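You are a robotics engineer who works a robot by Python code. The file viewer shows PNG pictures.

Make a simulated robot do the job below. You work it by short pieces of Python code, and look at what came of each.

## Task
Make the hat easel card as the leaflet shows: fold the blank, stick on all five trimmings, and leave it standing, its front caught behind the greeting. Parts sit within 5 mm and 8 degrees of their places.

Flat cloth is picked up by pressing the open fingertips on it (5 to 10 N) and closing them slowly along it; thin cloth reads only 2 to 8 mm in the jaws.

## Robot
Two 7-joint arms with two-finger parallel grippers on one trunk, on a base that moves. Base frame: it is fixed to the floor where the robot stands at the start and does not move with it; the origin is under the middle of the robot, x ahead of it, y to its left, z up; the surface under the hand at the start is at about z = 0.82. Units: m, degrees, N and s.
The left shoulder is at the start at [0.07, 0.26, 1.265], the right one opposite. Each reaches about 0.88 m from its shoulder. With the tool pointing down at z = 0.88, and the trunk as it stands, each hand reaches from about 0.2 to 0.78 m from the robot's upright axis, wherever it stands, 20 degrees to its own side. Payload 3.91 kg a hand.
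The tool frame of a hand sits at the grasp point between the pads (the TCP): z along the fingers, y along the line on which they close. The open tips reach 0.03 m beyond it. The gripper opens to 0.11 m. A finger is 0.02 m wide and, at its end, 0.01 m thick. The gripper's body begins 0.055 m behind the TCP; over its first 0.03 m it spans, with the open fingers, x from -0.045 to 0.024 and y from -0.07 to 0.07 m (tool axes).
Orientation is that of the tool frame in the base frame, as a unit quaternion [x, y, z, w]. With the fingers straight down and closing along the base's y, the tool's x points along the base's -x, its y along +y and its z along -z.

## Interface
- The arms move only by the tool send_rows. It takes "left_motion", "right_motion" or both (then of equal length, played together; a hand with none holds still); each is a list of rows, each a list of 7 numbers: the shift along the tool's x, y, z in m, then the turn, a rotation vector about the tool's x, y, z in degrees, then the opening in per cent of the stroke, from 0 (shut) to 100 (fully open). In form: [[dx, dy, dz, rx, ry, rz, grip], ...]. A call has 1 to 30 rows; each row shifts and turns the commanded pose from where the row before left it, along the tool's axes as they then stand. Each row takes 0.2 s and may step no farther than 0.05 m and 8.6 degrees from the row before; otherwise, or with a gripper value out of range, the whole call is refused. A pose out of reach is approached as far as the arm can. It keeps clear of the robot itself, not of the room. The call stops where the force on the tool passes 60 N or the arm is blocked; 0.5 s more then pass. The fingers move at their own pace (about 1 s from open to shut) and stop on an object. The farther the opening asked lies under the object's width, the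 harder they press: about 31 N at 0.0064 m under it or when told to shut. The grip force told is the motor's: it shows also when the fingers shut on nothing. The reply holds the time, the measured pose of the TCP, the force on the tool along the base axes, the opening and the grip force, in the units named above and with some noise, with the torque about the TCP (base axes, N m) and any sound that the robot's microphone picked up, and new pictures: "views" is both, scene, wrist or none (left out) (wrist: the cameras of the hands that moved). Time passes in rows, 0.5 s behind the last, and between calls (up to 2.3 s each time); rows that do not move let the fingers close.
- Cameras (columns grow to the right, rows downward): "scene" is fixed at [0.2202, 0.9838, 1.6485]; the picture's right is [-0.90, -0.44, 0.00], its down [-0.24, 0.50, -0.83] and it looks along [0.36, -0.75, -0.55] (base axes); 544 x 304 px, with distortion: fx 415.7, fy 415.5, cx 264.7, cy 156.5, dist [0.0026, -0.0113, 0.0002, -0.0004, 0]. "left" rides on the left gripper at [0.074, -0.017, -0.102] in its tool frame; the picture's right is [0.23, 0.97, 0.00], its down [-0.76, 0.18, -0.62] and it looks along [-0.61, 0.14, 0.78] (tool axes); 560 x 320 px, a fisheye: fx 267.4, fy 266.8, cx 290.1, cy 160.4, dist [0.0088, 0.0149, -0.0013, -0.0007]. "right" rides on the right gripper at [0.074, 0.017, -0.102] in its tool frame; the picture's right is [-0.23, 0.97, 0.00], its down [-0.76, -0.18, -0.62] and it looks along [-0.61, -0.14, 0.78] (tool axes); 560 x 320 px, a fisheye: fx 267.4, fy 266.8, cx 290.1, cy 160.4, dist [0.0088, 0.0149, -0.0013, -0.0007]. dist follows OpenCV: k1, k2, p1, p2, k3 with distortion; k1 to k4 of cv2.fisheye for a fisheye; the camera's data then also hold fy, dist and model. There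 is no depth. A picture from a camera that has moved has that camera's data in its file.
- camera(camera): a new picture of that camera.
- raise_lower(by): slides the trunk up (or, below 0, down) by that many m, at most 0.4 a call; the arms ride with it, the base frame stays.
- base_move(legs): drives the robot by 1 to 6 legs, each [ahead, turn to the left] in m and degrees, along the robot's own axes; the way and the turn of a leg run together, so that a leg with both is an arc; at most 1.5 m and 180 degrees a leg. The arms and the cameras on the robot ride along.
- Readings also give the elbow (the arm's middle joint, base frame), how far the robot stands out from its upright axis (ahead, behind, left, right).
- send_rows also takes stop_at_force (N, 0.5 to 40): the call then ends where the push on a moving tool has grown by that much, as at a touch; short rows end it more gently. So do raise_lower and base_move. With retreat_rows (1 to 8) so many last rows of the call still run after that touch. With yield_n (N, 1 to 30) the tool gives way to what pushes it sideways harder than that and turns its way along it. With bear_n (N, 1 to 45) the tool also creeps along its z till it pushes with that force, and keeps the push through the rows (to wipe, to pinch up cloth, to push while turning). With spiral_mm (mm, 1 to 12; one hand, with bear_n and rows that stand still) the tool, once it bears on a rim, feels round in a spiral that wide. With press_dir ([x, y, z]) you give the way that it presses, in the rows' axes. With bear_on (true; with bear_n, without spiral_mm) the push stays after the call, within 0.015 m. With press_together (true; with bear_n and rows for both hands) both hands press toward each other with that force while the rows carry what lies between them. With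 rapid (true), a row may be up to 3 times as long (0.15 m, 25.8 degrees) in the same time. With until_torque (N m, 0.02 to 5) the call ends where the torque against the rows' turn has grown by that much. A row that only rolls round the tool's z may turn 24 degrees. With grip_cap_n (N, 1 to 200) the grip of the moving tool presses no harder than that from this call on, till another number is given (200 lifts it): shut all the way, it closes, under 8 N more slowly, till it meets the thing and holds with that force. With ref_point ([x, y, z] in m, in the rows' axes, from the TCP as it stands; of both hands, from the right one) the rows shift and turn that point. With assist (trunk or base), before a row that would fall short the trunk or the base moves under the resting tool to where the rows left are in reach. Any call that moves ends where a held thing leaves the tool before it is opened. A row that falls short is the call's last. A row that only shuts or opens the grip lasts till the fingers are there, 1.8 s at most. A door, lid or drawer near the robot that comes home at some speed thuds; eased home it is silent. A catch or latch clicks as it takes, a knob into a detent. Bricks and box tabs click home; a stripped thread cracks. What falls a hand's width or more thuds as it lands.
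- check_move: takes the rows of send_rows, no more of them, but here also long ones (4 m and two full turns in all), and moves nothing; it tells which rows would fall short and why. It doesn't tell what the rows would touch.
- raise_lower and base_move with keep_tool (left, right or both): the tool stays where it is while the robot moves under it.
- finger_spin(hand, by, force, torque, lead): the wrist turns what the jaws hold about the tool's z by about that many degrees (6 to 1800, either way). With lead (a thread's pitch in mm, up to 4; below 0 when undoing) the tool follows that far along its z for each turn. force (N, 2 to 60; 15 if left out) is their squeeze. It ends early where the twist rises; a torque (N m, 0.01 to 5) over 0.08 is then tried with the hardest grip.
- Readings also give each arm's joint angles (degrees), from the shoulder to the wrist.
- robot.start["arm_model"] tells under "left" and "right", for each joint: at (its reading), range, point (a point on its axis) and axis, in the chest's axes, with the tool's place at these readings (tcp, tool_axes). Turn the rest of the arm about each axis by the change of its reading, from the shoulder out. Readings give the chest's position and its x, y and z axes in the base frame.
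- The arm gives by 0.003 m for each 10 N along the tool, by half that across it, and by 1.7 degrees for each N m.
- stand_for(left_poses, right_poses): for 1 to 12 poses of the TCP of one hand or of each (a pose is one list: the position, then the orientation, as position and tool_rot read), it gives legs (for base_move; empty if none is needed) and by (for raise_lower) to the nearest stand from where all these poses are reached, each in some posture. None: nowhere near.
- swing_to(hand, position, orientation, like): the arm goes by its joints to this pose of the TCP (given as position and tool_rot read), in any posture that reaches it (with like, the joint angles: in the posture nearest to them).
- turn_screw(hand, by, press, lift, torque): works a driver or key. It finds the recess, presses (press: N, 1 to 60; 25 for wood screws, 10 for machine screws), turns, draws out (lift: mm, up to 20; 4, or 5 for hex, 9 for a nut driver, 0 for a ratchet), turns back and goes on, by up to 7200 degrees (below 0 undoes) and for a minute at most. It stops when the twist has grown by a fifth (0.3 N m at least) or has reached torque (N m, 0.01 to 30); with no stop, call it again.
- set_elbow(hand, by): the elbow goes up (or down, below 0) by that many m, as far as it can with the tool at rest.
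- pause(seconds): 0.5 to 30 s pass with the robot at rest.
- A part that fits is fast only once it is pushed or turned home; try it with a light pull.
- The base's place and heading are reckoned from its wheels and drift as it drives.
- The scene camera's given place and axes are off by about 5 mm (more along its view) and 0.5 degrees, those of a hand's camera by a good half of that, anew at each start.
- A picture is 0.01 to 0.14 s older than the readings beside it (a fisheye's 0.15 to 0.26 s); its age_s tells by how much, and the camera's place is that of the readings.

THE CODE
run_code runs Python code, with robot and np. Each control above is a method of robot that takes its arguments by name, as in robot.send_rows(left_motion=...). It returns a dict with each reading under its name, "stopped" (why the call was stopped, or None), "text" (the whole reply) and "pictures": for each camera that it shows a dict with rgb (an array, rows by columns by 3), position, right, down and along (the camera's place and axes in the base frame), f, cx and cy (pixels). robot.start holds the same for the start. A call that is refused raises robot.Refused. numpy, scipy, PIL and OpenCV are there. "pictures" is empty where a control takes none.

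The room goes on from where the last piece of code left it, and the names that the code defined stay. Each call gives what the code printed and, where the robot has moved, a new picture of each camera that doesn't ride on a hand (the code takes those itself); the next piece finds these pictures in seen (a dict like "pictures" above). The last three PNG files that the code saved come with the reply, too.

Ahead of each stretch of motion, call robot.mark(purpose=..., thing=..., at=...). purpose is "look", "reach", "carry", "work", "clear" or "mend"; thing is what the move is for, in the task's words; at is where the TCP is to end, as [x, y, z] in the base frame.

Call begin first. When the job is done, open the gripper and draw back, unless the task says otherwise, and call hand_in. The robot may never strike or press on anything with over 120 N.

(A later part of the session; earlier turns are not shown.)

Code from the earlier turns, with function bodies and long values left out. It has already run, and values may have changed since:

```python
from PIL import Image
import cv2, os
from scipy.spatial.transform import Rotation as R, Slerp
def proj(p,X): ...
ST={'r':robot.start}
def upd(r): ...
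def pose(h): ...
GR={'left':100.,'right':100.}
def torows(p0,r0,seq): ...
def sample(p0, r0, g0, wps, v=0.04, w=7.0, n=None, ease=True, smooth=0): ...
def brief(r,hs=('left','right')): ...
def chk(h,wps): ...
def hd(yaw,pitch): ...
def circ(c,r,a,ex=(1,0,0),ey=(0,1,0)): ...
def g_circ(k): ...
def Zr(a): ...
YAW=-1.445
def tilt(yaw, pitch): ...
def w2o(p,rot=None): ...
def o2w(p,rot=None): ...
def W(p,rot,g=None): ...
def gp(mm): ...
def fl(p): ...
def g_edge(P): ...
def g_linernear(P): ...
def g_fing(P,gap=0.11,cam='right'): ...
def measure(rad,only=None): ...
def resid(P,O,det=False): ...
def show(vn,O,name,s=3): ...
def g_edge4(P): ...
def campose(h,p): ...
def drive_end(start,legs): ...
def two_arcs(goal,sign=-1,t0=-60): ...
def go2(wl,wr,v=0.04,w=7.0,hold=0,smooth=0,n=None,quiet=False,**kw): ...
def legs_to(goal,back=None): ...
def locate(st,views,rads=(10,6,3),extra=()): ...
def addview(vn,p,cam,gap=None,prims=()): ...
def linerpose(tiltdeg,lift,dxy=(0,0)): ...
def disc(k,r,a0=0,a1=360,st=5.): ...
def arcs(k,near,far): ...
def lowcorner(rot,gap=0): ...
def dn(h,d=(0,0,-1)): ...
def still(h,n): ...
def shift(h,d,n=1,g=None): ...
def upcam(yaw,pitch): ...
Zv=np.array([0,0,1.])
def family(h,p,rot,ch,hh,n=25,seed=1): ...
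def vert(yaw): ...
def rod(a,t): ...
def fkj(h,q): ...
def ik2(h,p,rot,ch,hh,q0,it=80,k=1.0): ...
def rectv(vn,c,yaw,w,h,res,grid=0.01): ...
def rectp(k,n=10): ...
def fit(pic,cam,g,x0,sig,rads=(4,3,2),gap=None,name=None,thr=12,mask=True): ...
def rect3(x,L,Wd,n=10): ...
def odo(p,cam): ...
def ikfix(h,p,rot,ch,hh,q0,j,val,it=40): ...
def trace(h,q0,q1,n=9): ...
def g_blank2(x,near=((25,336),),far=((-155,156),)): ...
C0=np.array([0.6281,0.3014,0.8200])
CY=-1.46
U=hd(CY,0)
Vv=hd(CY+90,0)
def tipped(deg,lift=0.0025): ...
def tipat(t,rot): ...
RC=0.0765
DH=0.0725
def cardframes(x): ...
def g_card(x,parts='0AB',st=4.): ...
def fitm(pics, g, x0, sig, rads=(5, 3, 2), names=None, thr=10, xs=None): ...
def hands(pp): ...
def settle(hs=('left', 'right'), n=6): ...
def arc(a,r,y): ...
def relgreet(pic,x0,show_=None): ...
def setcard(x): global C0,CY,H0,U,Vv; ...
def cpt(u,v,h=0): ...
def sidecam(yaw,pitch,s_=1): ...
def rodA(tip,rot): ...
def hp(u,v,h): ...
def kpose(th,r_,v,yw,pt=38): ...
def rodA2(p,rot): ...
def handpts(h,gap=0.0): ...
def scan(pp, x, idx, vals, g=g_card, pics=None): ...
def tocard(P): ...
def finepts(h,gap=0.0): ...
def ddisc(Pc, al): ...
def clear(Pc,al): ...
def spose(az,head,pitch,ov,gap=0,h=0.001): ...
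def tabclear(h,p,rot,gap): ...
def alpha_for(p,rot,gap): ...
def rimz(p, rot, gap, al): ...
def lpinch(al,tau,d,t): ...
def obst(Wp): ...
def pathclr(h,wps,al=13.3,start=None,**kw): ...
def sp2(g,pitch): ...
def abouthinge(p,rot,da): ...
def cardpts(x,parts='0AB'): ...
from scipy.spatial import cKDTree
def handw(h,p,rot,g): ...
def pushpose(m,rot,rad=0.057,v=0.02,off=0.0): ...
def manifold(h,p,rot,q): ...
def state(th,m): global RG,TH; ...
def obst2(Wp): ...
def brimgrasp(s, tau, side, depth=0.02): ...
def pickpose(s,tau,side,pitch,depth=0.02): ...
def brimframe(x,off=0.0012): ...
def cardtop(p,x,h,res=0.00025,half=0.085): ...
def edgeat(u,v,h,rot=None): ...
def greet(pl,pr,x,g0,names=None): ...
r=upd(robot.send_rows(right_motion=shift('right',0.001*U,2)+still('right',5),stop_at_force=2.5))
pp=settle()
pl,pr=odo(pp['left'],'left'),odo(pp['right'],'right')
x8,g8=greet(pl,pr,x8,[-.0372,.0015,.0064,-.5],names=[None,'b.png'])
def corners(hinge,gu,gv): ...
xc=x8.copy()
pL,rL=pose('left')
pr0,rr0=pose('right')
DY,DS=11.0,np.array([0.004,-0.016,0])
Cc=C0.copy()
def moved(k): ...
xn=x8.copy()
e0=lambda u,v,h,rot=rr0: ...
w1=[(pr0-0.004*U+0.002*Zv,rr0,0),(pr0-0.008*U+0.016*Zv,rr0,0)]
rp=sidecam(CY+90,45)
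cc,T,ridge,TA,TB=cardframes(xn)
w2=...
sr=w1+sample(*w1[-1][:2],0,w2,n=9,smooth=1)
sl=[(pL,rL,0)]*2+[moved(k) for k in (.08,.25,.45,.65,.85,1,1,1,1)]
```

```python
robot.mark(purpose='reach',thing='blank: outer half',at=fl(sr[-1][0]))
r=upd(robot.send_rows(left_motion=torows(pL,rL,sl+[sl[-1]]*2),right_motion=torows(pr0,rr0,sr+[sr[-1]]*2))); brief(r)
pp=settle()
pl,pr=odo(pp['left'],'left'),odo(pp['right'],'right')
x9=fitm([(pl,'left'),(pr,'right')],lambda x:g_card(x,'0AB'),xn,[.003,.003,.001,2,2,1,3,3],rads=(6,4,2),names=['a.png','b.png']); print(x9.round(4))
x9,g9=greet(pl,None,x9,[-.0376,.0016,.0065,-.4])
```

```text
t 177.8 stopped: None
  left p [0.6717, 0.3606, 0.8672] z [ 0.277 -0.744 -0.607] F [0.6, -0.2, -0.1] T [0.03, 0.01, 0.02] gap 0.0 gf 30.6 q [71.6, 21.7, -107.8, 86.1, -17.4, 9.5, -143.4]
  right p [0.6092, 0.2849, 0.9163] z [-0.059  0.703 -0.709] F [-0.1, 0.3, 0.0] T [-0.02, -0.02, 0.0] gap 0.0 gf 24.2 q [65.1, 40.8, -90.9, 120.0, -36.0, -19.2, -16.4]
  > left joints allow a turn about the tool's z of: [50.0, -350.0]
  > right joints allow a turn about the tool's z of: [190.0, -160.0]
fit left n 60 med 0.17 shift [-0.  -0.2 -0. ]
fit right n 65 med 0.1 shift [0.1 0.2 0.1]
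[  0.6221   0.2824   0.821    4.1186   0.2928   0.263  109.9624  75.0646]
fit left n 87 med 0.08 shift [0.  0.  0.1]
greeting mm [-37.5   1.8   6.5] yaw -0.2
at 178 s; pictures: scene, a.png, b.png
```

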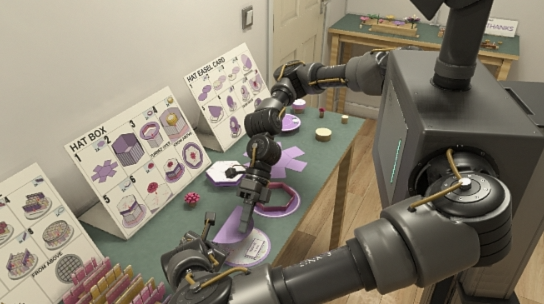

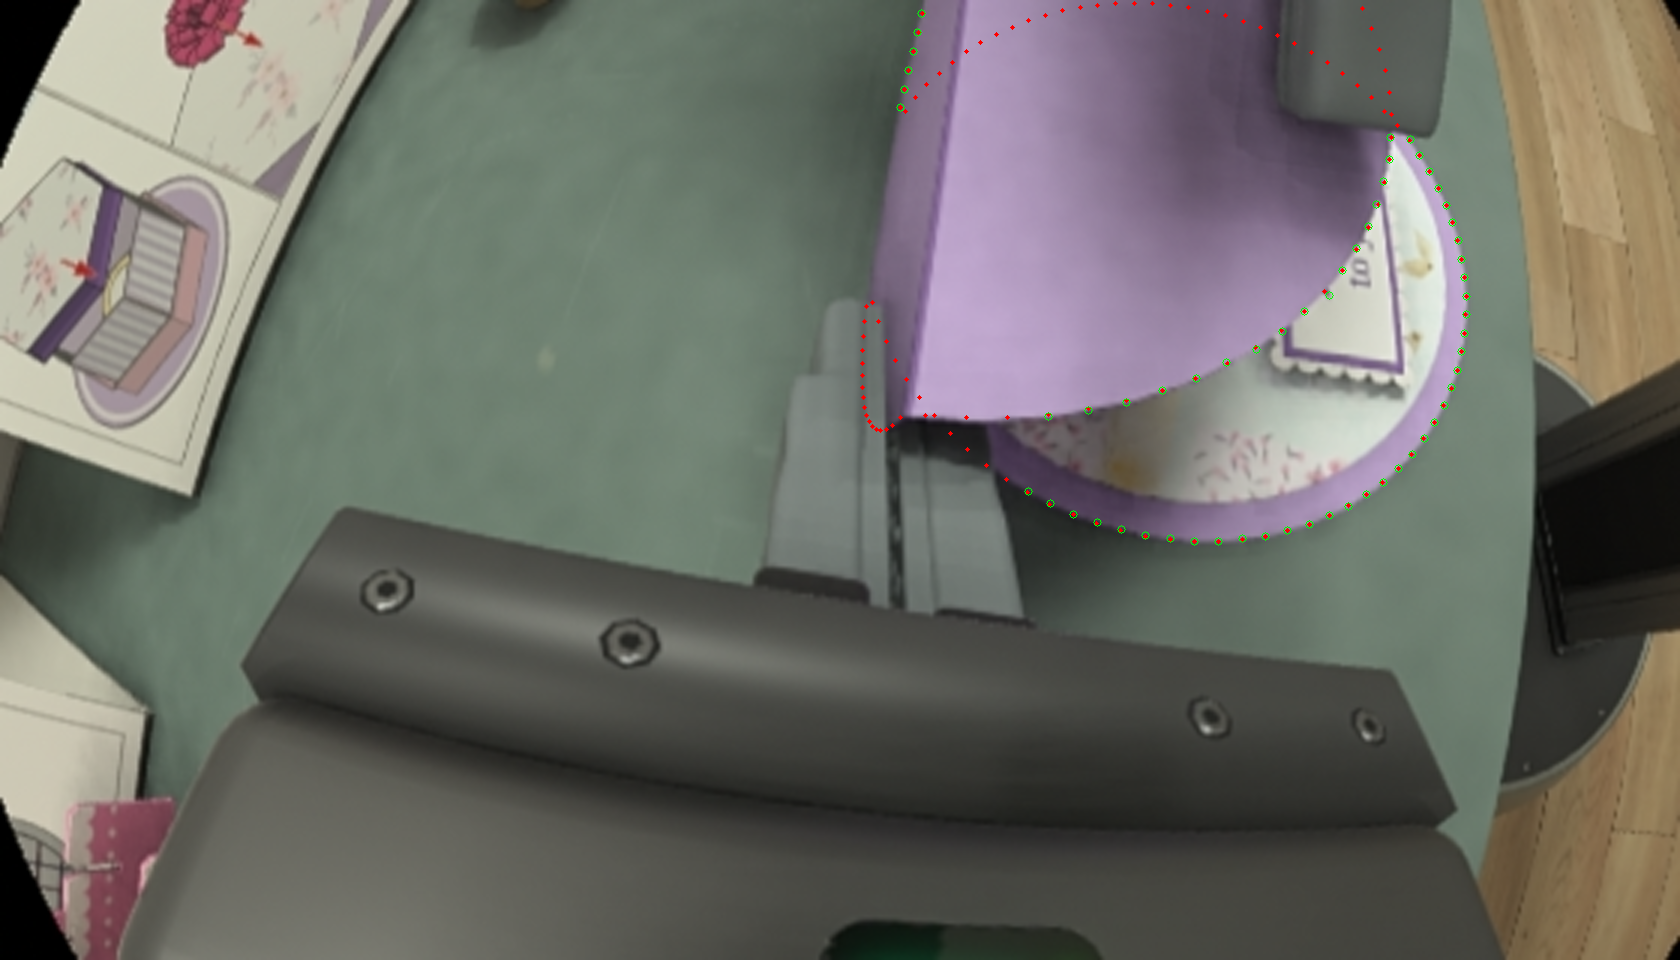

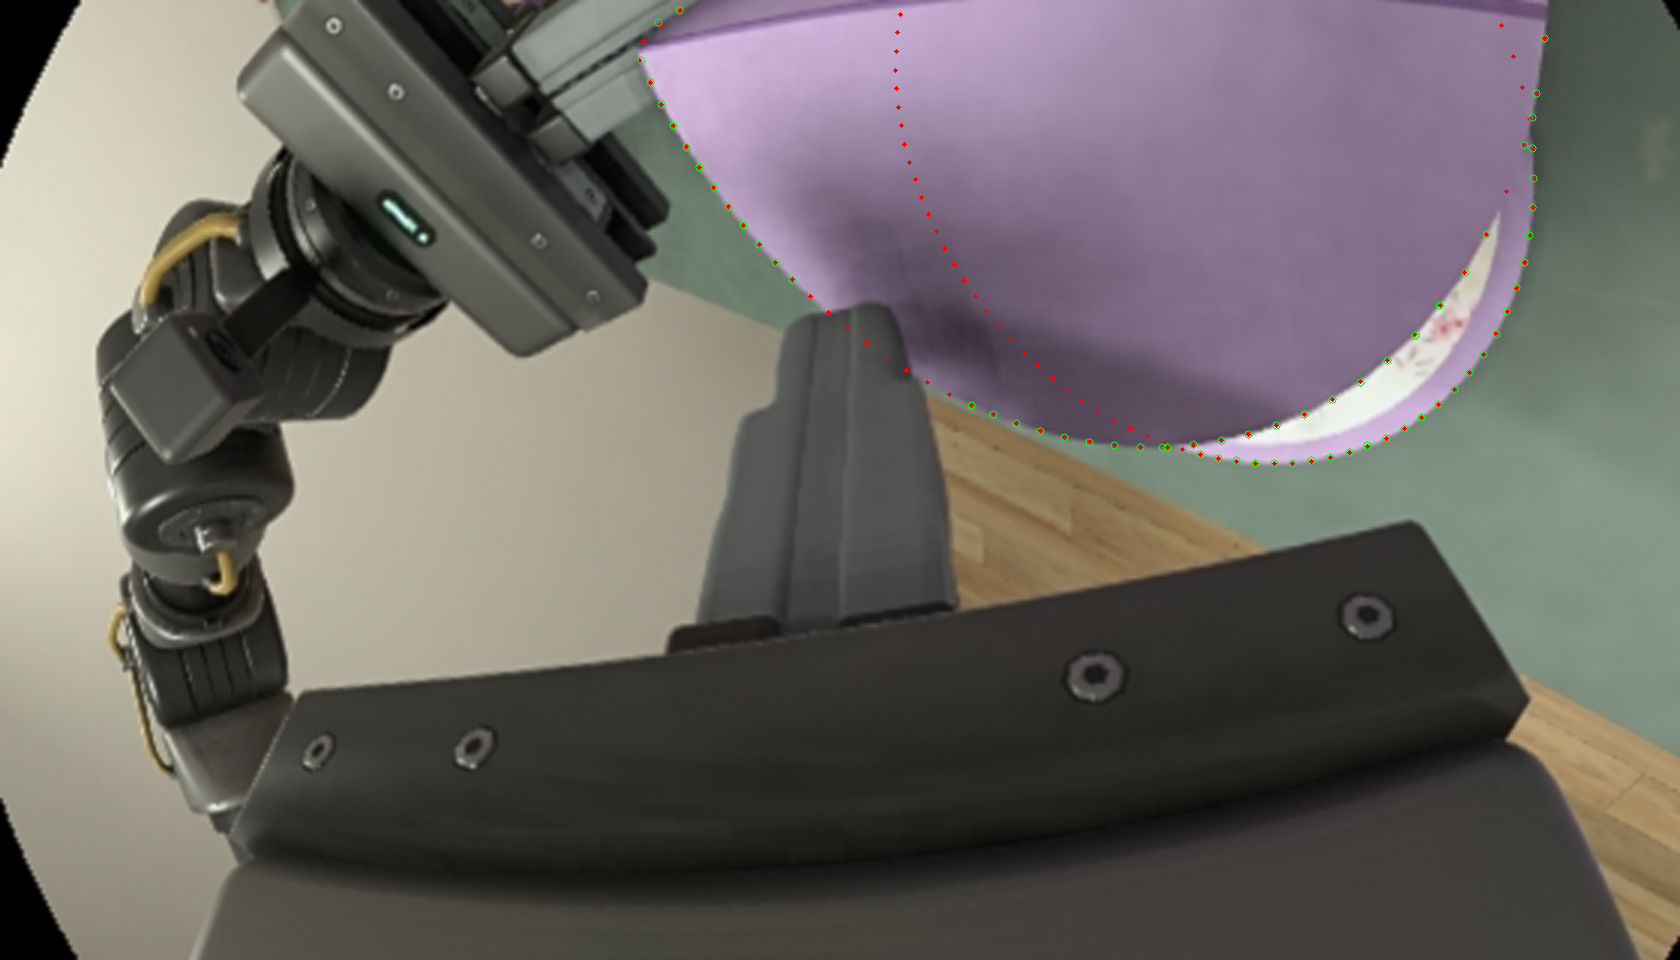

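```python
xc=x9.copy(); setcard(xc); cc,T,ridge,TA,TB=cardframes(x9); TH0=x9[6]+x9[4]; H0=cc+T.apply([DH,0,0]); pL,rL=pose('left'); rp=sidecam(CY+90,45); print(TH0)
path=[(TH0,76),(TH0+.3,83),(111,90),(112,97),(113.3,103),(115,108),(117,111.5),(119.5,112.5),(121.5,111),(123.2,108.6),(124.6,106.5)]
sl,sr=[],[]
for th,m in path:
    a,b,tip=state(th,m); sl.append(a); sr.append(b)
print((tocard(tip)*1000).round(1),obst2(handw('left',a[0],a[1],.012)))
sl+=[sl[-1]]*3; sr+=[sr[-1]]*3
robot.mark(purpose='work',thing='blank: tip of the outer half behind the greeting',at=fl(sr[-1][0]))
r=upd(robot.send_rows(left_motion=torows(pL,rL,sl),right_motion=torows(*pose('right'),sr))); brief(r); print(r.get('right_mean force'),r.get('left_mean force'))
pp=settle()
pl,pr=odo(pp['left'],'left'),odo(pp['right'],'right')
x10=fitm([(pl,'left'),(pr,'right')],lambda x:g_card(x,'0AB'),x9,[.003,.003,.001,2,2,1,15,30],xs=[*x9[:6],124.2,105.7],rads=(5,3,2)); print(x10.round(4))
x10,g10=greet(pl,pr,x10,[-.0376,.0016,.0065,-.4],names=['a.png','b.png'])
def tipof(x):
    c,T,ridge,TA,TB=cardframes(x); return (T.inv().apply(ridge+TB.apply([RC,0,0])-c)*1000).round(1)
print(x10.round(4),tipof(x10))
```

```text
109.76134404672176
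[-16.7   0.    1.5] {'table': 11, 'rack': 30, 'leaf': 209, 'ring': 182, 'lid': 236, 'pom': 173}
t 180.7 stopped: None
  left p [0.6601, 0.3589, 0.862] z [ 0.423 -0.735 -0.53 ] F [1.0, -0.2, 0.4] T [0.02, -0.07, 0.01] gap 0.0 gf 30.4 q [67.5, 25.4, -108.9, 92.8, -6.5, -0.4, -158.0]
  right p [0.6063, 0.2883, 0.8653] z [-0.059  0.709 -0.703] F [0.6, -0.6, 0.2] T [-0.02, -0.03, 0.01] gap 0.0 gf 24.5 q [59.5, 39.5, -93.4, 114.1, -29.3, -18.7, -24.8]
  > left joints allow a turn about the tool's z of: [30.0, -360.0]
  > right joints allow a turn about the tool's z of: [200.0, -150.0]
[-0.46, -0.05, 0.31] [0.14, 0.26, -0.12]
fit left n 61 med 0.11 shift [0.5 0.3 0.4]
fit right n 59 med 0.13 shift [-0.4 -0.3 -0.9]
[  0.6217   0.2822   0.8215   4.1544   1.0591   0.1603 124.0968 104.8877]
fit left n 101 med 0.08 shift [0.3 0.2 0.6]
fit right n 100 med 0.14 shift [-0.2 -0.2 -0.6]
greeting mm [-37.6   1.1   6.1] yaw -0.0
[  0.6215   0.2821   0.8216   4.2297   0.9458   0.098  123.9489 105.1288] [-18.1   0.    2.3]
at 181 s; pictures: scene, a.png, b.png
```

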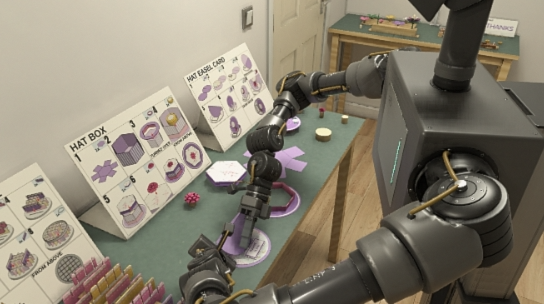

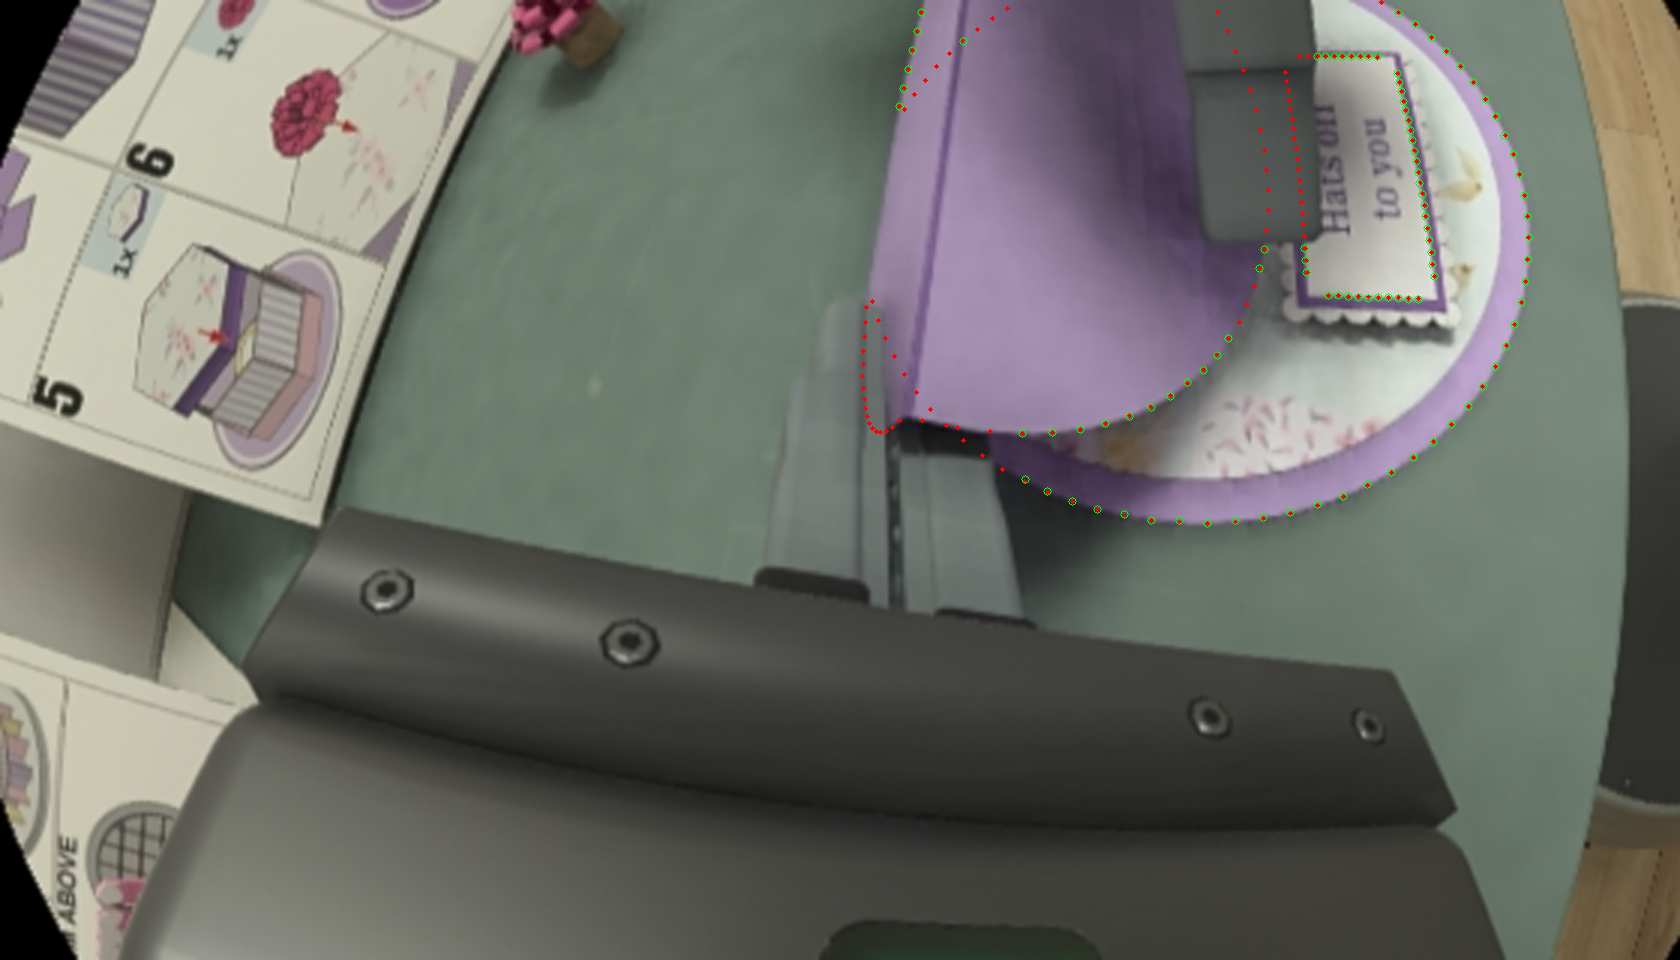

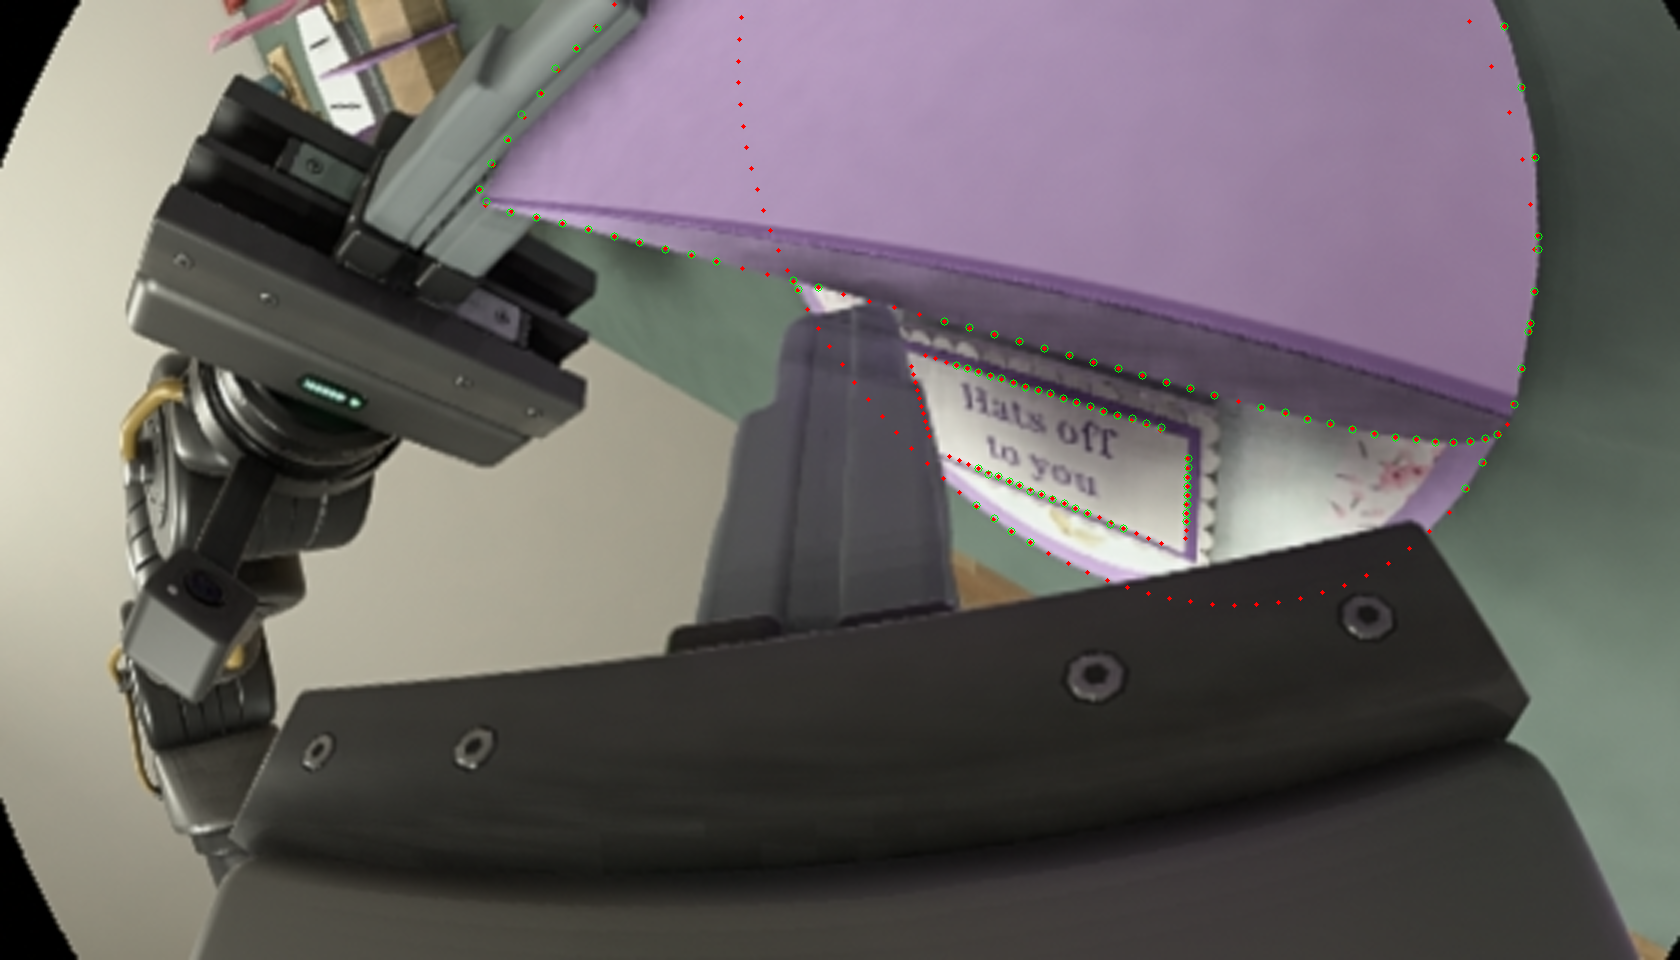

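```python
xc=x10.copy(); setcard(xc); pL,rL=pose('left'); q_,rr0=pose('right'); zb=-rL.apply([0,0,1]); aA=-np.cos(np.radians(55))*U+np.sin(np.radians(55))*Zv
sl=[(pL,rL,gp(5)),(pL,rL,gp(10)),(pL,rL,gp(10)),(pL,rL,gp(10))]+[(pL+zb*d+aA*e,rL,gp(10)) for d,e in ((.004,0),(.016,0),(.034,.002),(.052,.008),(.062,.016))]
sr=[(q_,rr0,0)]*3+[(q_+d[0]*U+d[1]*Vv+d[2]*Zv,rr0,0) for d in ([-.0015,0,.0003],[-.004,0,.002],[-.009,-.004,.009],[-.012,-.014,.026],[-.013,-.03,.046],[-.013,-.042,.058])]
sl+=[sl[-1]]*2; sr+=[sr[-1]]*2
robot.mark(purpose='clear',thing='blank: folded, tip against the greeting',at=fl(sr[-1][0]))
r=upd(robot.send_rows(left_motion=torows(pL,rL,sl),right_motion=torows(q_,rr0,sr))); GR['left']=gp(10); brief(r)
pp=settle()
pl,pr=odo(pp['left'],'left'),odo(pp['right'],'right')
x11=fitm([(pl,'left'),(pr,'right')],lambda x:g_card(x,'0AB'),x10,[.003,.003,.001,2,1,1,5,8],rads=(6,4,2)); print(x11.round(4))
x11,g11=greet(pl,pr,x11,[-.0376,.0016,.0065,-.4],names=['a.png','b.png']); print(x11.round(4),tipof(x11))
```

```text
t 184.1 stopped: None
  left p [0.6263, 0.4045, 0.9075] z [ 0.425 -0.735 -0.528] F [-0.2, -0.7, -0.4] T [-0.02, 0.0, 0.01] gap 0.0103 gf 0.1 q [72.0, 35.5, -108.5, 104.8, -9.0, -1.6, -157.0]
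  right p [0.598, 0.2468, 0.9251] z [-0.06   0.709 -0.703] F [0.4, -0.1, 0.6] T [0.0, -0.02, 0.0] gap 0.0 gf 23.9 q [64.7, 47.6, -91.2, 126.3, -34.9, -18.9, -17.3]
  > left joints allow a turn about the tool's z of: [20.0, -350.0]
  > right joints allow a turn about the tool's z of: [190.0, -150.0]
fit left n 85 med 0.2 shift [-0.2  0.7  0.1]
fit right n 72 med 0.1 shift [-0.3 -0.8  0.2]
[  0.6258   0.2827   0.8213   5.0434   0.2357  -0.2533 126.1902  98.1329]
fit left n 141 med 0.13 shift [0.  0.7 0. ]
fit right n 129 med 0.11 shift [-0.1 -0.7  0.1]
greeting mm [-37.5   1.1   6.2] yaw 0.3
[  0.6261   0.2828   0.8212   5.1315   0.2195  -0.1592 126.1587  98.1568] [-25.   -0.    5.1]
at 184 s; pictures: scene, a.png, b.png
```

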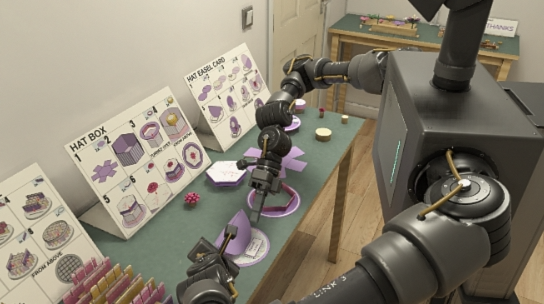

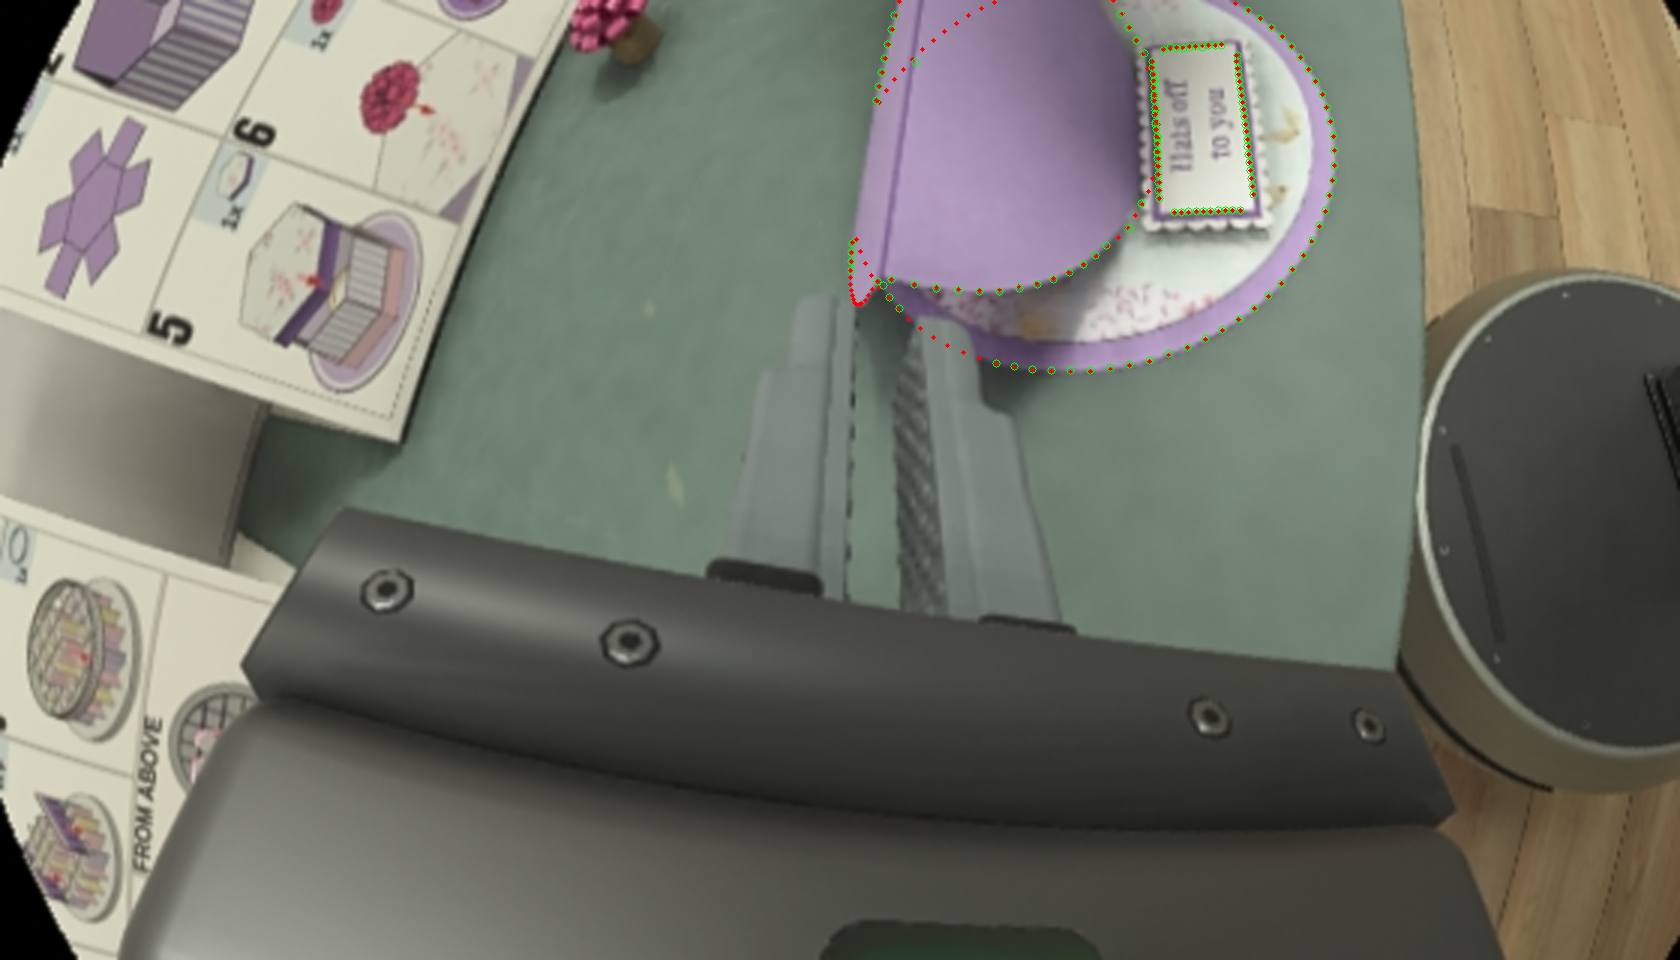

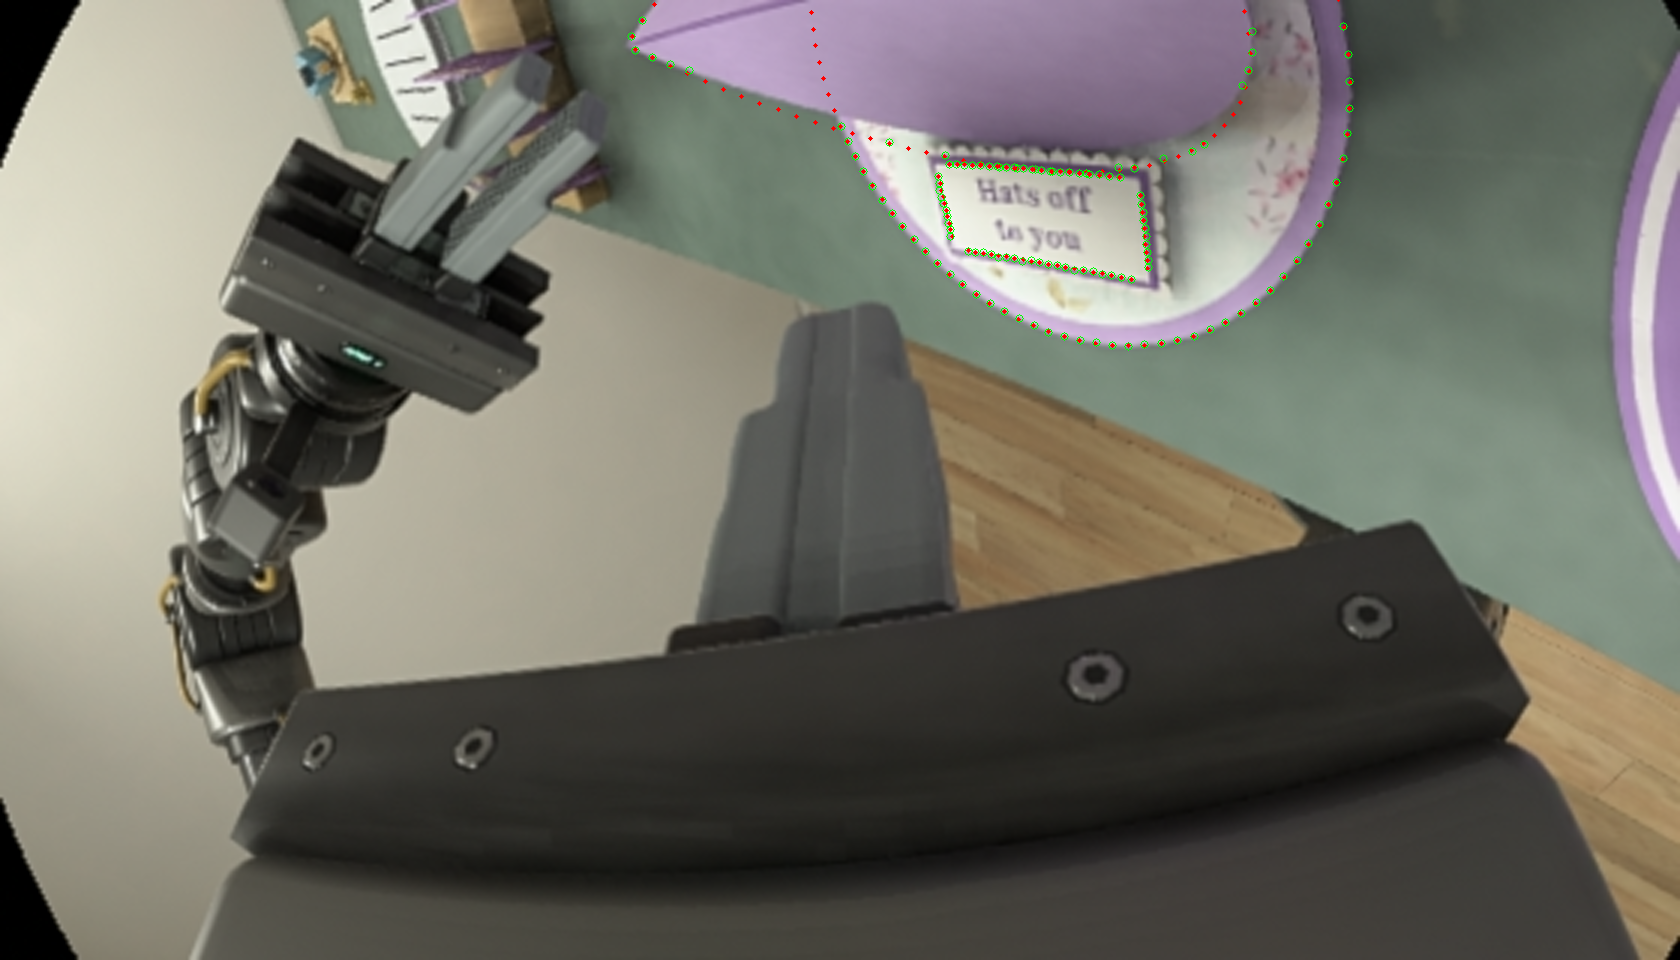

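```python
x11[6:]=[125.3,103.8]
x11,g11=greet(pl,pr,x11,g11,names=[None,'b.png']); print(x11.round(4),tipof(x11)); xc=x11.copy(); setcard(xc)
r=ST['r']; ch=np.array(r['chest position']); hh=r['robot x, y, heading'][2]; print(ch)
BR=w2o([0.7867,-0.359,0.8475])+[0.0005,0.003,0]
def rpick(head,pitch,depth=0.019,side=1):
    zh=hd(head,0); p=BR-zh*(0.07-depth+0.03); piv=BR+zh*0.03; Q=R.from_rotvec(np.cross(Zv,zh)*np.radians(pitch)); return piv+Q.apply(p-piv),Q*sidecam(head,0,side)
def pedclr(Wp):
    o=[]
    for x,y,r_,z1 in ((.612,-.353,.031,.849),(.574,-.508,.025,.849),(.675,-.51,.016,.866),(.777,-.51,.031,.874)):
        dr=np.hypot(Wp[:,0]-x,Wp[:,1]-y)-r_; dz=Wp[:,2]-z1; o.append(round(np.where((dr>0)&(dz>0),np.hypot(dr,dz),np.maximum(dr,dz)).min()*1000))
    return o
qR=np.array(r['right_joint angles'])
for head in (-25,-32,-40,-48):
  for pitch in (15,):
    p,rot=rpick(head,pitch); Wp=handw('right',p,rot,.06); pb=p-hd(head,0)*.04
    print(head,pitch,p.round(3),obst2(Wp),pedclr(Wp),pedclr(handw('right',pb,rot,.06)),ik2('right',p,rot,ch,hh,[10,50,-60,110,0,0,-90]))
```

```text
fit left n 140 med 0.1 shift [ 0.   0.8 -0. ]
fit right n 140 med 0.1 shift [-0.  -0.8  0.1]
greeting mm [-37.4   1.3   6.3] yaw -0.0
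[  0.626    0.2828   0.8211   5.4437   0.3369  -0.0302 125.7747 102.849 ] [-20.5  -0.    1.4]
[0.1729 0.2084 1.2611]
-25 15 [ 0.714 -0.324  0.876] {'table': 10, 'rack': 695, 'leaf': 146, 'ring': 198, 'lid': 261, 'pom': 462} [14, 107, 143, 136] [20, 127, 168, 162] (array([-39.,  50.,  -1., 104.,  47., -32., -38.]), 0.0, 27, array([ 0.3 , -0.33,  1.05]))
-32 15 [ 0.718 -0.316  0.876] {'table': 10, 'rack': 663, 'leaf': 142, 'ring': 161, 'lid': 240, 'pom': 437} [15, 132, 164, 141] [40, 155, 178, 169] (array([-31.,  38.,   6., 106.,  45., -35., -52.]), 0.0, 35, array([ 0.28, -0.28,  0.99]))
-40 15 [ 0.725 -0.307  0.876] {'table': 10, 'rack': 630, 'leaf': 137, 'ring': 123, 'lid': 212, 'pom': 398} [19, 160, 173, 145] [53, 186, 188, 177] (array([-21.,  25.,  12., 106.,  47., -36., -70.]), 0.0, 37, array([ 0.29, -0.2 ,  0.93]))
-48 15 [ 0.732 -0.299  0.876] {'table': 10, 'rack': 598, 'leaf': 132, 'ring': 91, 'lid': 177, 'pom': 354} [34, 187, 179, 149] [71, 216, 199, 183] (array([-10.,  14.,  19., 104.,  50., -33., -86.]), 0.0, 34, array([ 0.32, -0.12,  0.9 ]))
at 184 s; pictures: b.png
```

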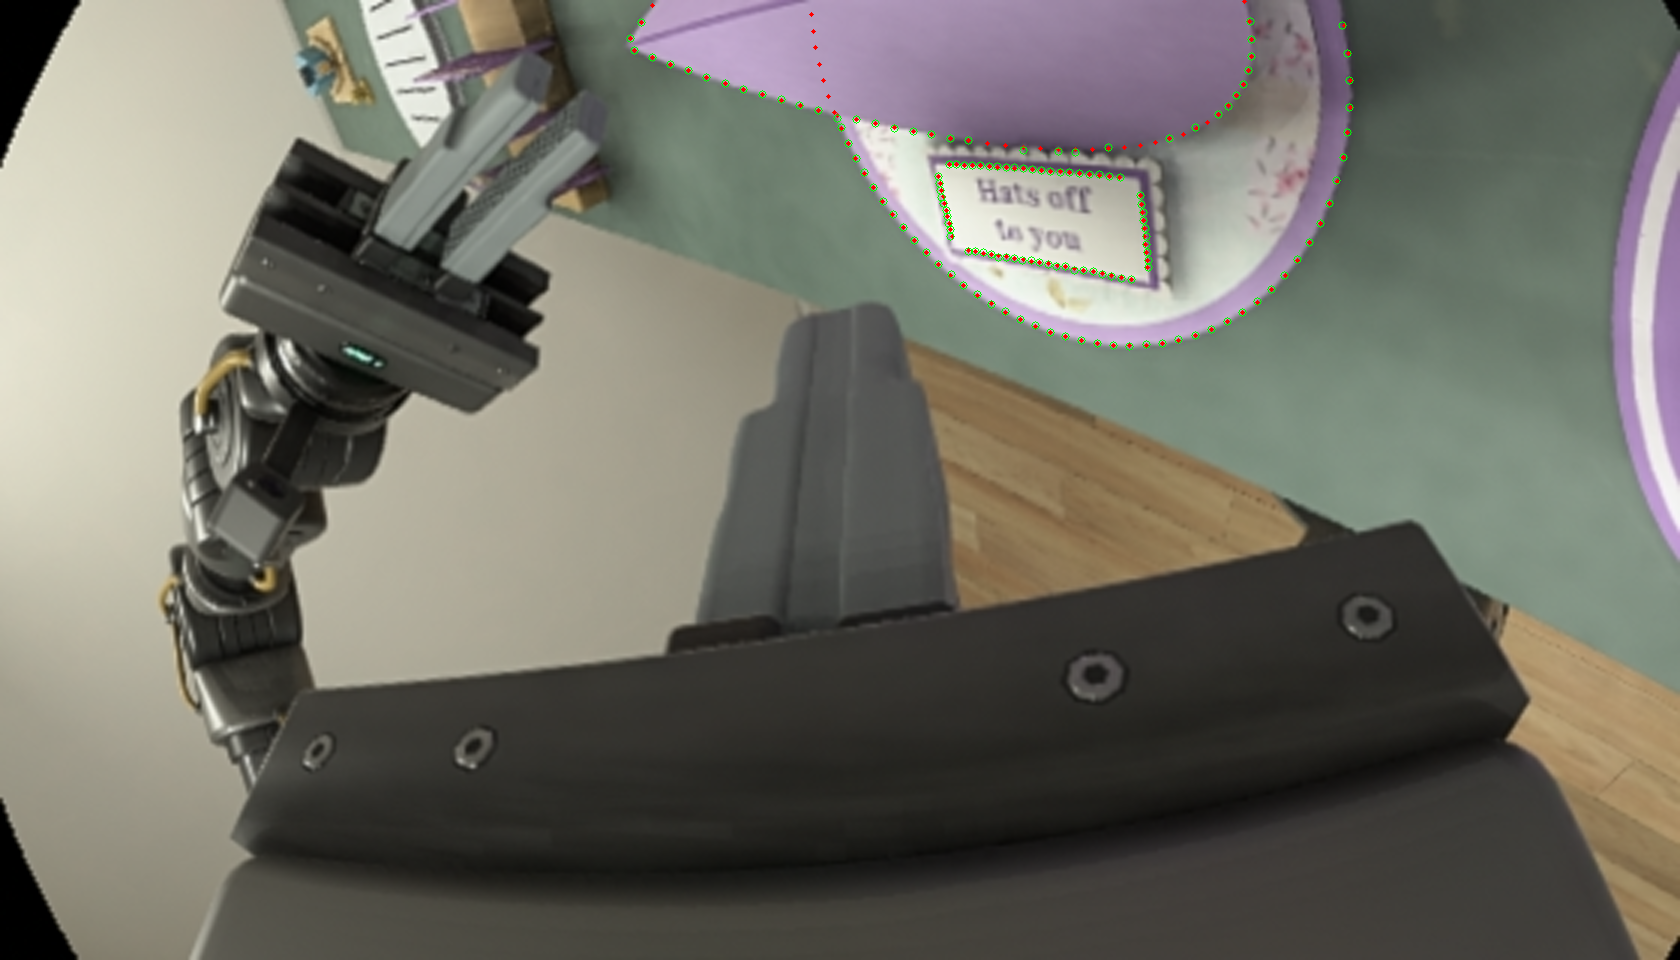

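```python
HEAD,PIT=-34,15.5
SB,TAU=0.042,32
pk,rk=rpick(HEAD,PIT); pre_k=pk-hd(HEAD,0)*0.04+0.001*Zv
# hand-over
HC=np.array([0.745,0.085,0.985]); DEL=55
gL,gLr=brimgrasp(SB,TAU,1,0.022); RbH=Zr(YAW+DEL)
pHL,rHL=HC+RbH.apply(gL),RbH*gLr; rHR=sidecam(HEAD+DEL,0); pHR=HC-hd(HEAD+DEL,0)*(0.07-0.019+0.03)
print('handover',pHL.round(3),ik2('left',pHL,rHL,ch,hh,[40,20,-90,70,0,30,-50]),pHR.round(3),ik2('right',pHR,rHR,ch,hh,[-20,20,-20,120,30,-20,-70]))
print('hands',cKDTree(handw('left',pHL,rHL,.026)).query(handw('right',pHR,rHR,0))[0].min())
p0,r0=pose('right'); W0=p0-r0.apply([0,0,.19]); W1=pre_k-rk.apply([0,0,.19])
def viaw(Wr,head,pitch,g): rot=sidecam(head,pitch); return np.array(Wr)+rot.apply([0,0,.19]),rot,g
wr=[viaw([0.605,0.05,1.06],80,40,gp(15)),viaw([0.585,-0.04,1.02],45,28,gp(35)),viaw([0.56,-0.13,0.98],5,20,gp(55)),viaw(W1+[0,0.005,0.018],-26,PIT,gp(62)),(pre_k,rk,gp(62))]
pL,rL=pose('left'); pre_HL=pHL-rHL.apply([0,0,.07])
wl=[(pL+[0.005,0,0.04],Slerp([0,1],R.concatenate([rL,rHL]))(.12),gp(14)),(np.array([0.67,0.33,0.985]),Slerp([0,1],R.concatenate([rL,rHL]))(.55),gp(22)),(pre_HL,rHL,gp(24))]
chk('right',wr+[(pk,rk,None)]); chk('left',wl+[(pHL,rHL,None)])
n=max(len(sample(p0,r0,0,wr,.043,7.5)),len(sample(pL,rL,0,wl,.04,7.5))); print(n)
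sr=sample(p0,r0,0,wr,.043,7.5,n,True,2); sl=sample(pL,rL,GR['left'],wl,.04,7.5,n,True,2); tc=cKDTree(cardpts(xc))
for a,b in zip(sl,sr):
    Wl=handw('left',a[0],a[1],a[2]*.0011); Wr=handw('right',b[0],b[1],b[2]*.0011); o=obst2(Wr); ol=obst2(Wl)
    print(b[0].round(3),'R card',round(tc.query(Wr)[0].min()*1000),o['table'],o['ring'],o['lid'],o['pom'],pedclr(Wr)[0],'| L card',round(tc.query(Wl)[0].min()*1000),ol['rack'],'hands',round(cKDTree(Wl).query(Wr)[0].min()*1000))
```

```text
handover [0.722 0.159 0.985] (array([ 54.,   3., -84.,  74.,  -5.,  16., -37.]), 0.0, 26, array([0.45, 0.57, 1.04])) [0.669 0.056 0.985] (array([-25.,  31., -19., 136.,  30., -18., -80.]), 0.0, 8, array([ 0.28, -0.23,  0.95]))
hands 0.06033976618759097
every row is in reach
every row is in reach
19
[0.608 0.229 0.929] R card 44 80 80 115 151 410 | L card 32 42 hands 117
[0.621 0.208 0.933] R card 36 82 81 106 166 383 | L card 38 58 hands 131
[0.636 0.184 0.935] R card 31 83 72 102 166 355 | L card 45 74 hands 146
[0.651 0.161 0.936] R card 43 82 61 99 153 330 | L card 50 87 hands 161
[0.666 0.138 0.934] R card 58 79 54 93 142 307 | L card 56 87 hands 177
[0.68  0.115 0.933] R card 81 77 50 68 137 287 | L card 63 87 hands 194
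[0.693 0.09  0.931] R card 108 74 48 46 139 270 | L card 69 88 hands 213
[0.704 0.062 0.929] R card 138 71 44 30 149 247 | L card 75 89 hands 236
[0.712 0.03  0.927] R card 173 67 41 23 167 219 | L card 79 93 hands 255
[ 0.718 -0.005  0.924] R card 208 63 46 25 192 191 | L card 75 97 hands 273
[ 0.725 -0.04   0.921] R card 232 59 44 35 222 166 | L card 64 100 hands 292
[ 0.73  -0.074  0.918] R card 256 54 50 57 255 143 | L card 52 103 hands 311
[ 0.732 -0.109  0.915] R card 281 50 67 86 291 120 | L card 45 99 hands 330
[ 0.729 -0.144  0.911] R card 307 45 87 121 323 96 | L card 43 95 hands 345
[ 0.721 -0.179  0.907] R card 330 41 108 156 348 75 | L card 42 91 hands 358
[ 0.712 -0.214  0.902] R card 349 35 125 178 374 59 | L card 43 90 hands 370
[ 0.703 -0.247  0.896] R card 354 28 141 200 398 49 | L card 46 92 hands 373
[ 0.695 -0.272  0.887] R card 349 20 144 218 414 46 | L card 48 91 hands 368
[ 0.687 -0.291  0.878] R card 353 11 148 233 426 44 | L card 49 91 hands 368
at 184 s; pictures: scene
```

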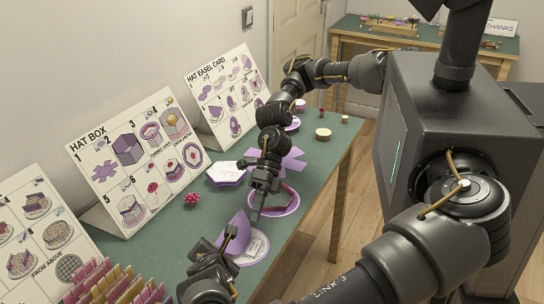

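```python
wr=[viaw([0.605,0.05,1.07],80,40,gp(15)),viaw([0.585,-0.04,1.035],45,27,gp(35)),viaw([0.56,-0.13,0.995],5,19,gp(55)),viaw(W1+[0,0.005,0.02],-26,PIT,gp(62)),(pre_k,rk,gp(62))]
robot.mark(purpose='reach',thing='brim',at=fl(pk))
r=go2(wl,wr,v=.043,w=7.5,smooth=2,hold=2)
pp=settle()
pl,pr=odo(pp['left'],'left'),odo(pp['right'],'right')
print(pose('right')[0]-pre_k,np.degrees((pose('right')[1].inv()*rk).magnitude()))
def g_brim(x): return circ(x[:3],0.0698,np.arange(0,360,4.))
xb=fit(pr,'right',g_brim,BR,[.006,.006,.002],rads=(8,5,3,2),name='b.png'); print(xb,xb-BR)
Image.fromarray(cv2.resize(pp['left']['rgb'],None,fx=2,fy=2,interpolation=cv2.INTER_CUBIC)).save('l.png')
```

```text
t 188.8 stopped: None
  left p [0.6929, 0.2215, 0.9843] z [ 0.367 -0.93   0.002] F [0.0, -0.1, -0.4] T [0.02, 0.01, -0.02] gap 0.0231 gf 0.1 q [48.6, 11.9, -74.6, 84.2, -14.1, 15.9, -42.8]
  right p [0.6882, -0.2932, 0.8769] z [ 0.798 -0.539 -0.268] F [0.3, -0.4, 0.1] T [-0.01, -0.02, 0.01] gap 0.0621 gf 0.1 q [-24.9, 57.6, -31.9, 108.9, 82.5, -46.1, -50.4]
  > left joints allow a turn about the tool's z of: [170.0, -250.0]
  > right joints allow a turn about the tool's z of: [230.0, -120.0]
[ 0.00117432 -0.00128169 -0.00082346] 0.08242073382944846
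fit n 70 med 0.33
[ 0.78971181 -0.35825409  0.84728342] [ 0.00573943 -0.00145092 -0.00021658]
at 189 s; pictures: scene, b.png, l.png
```

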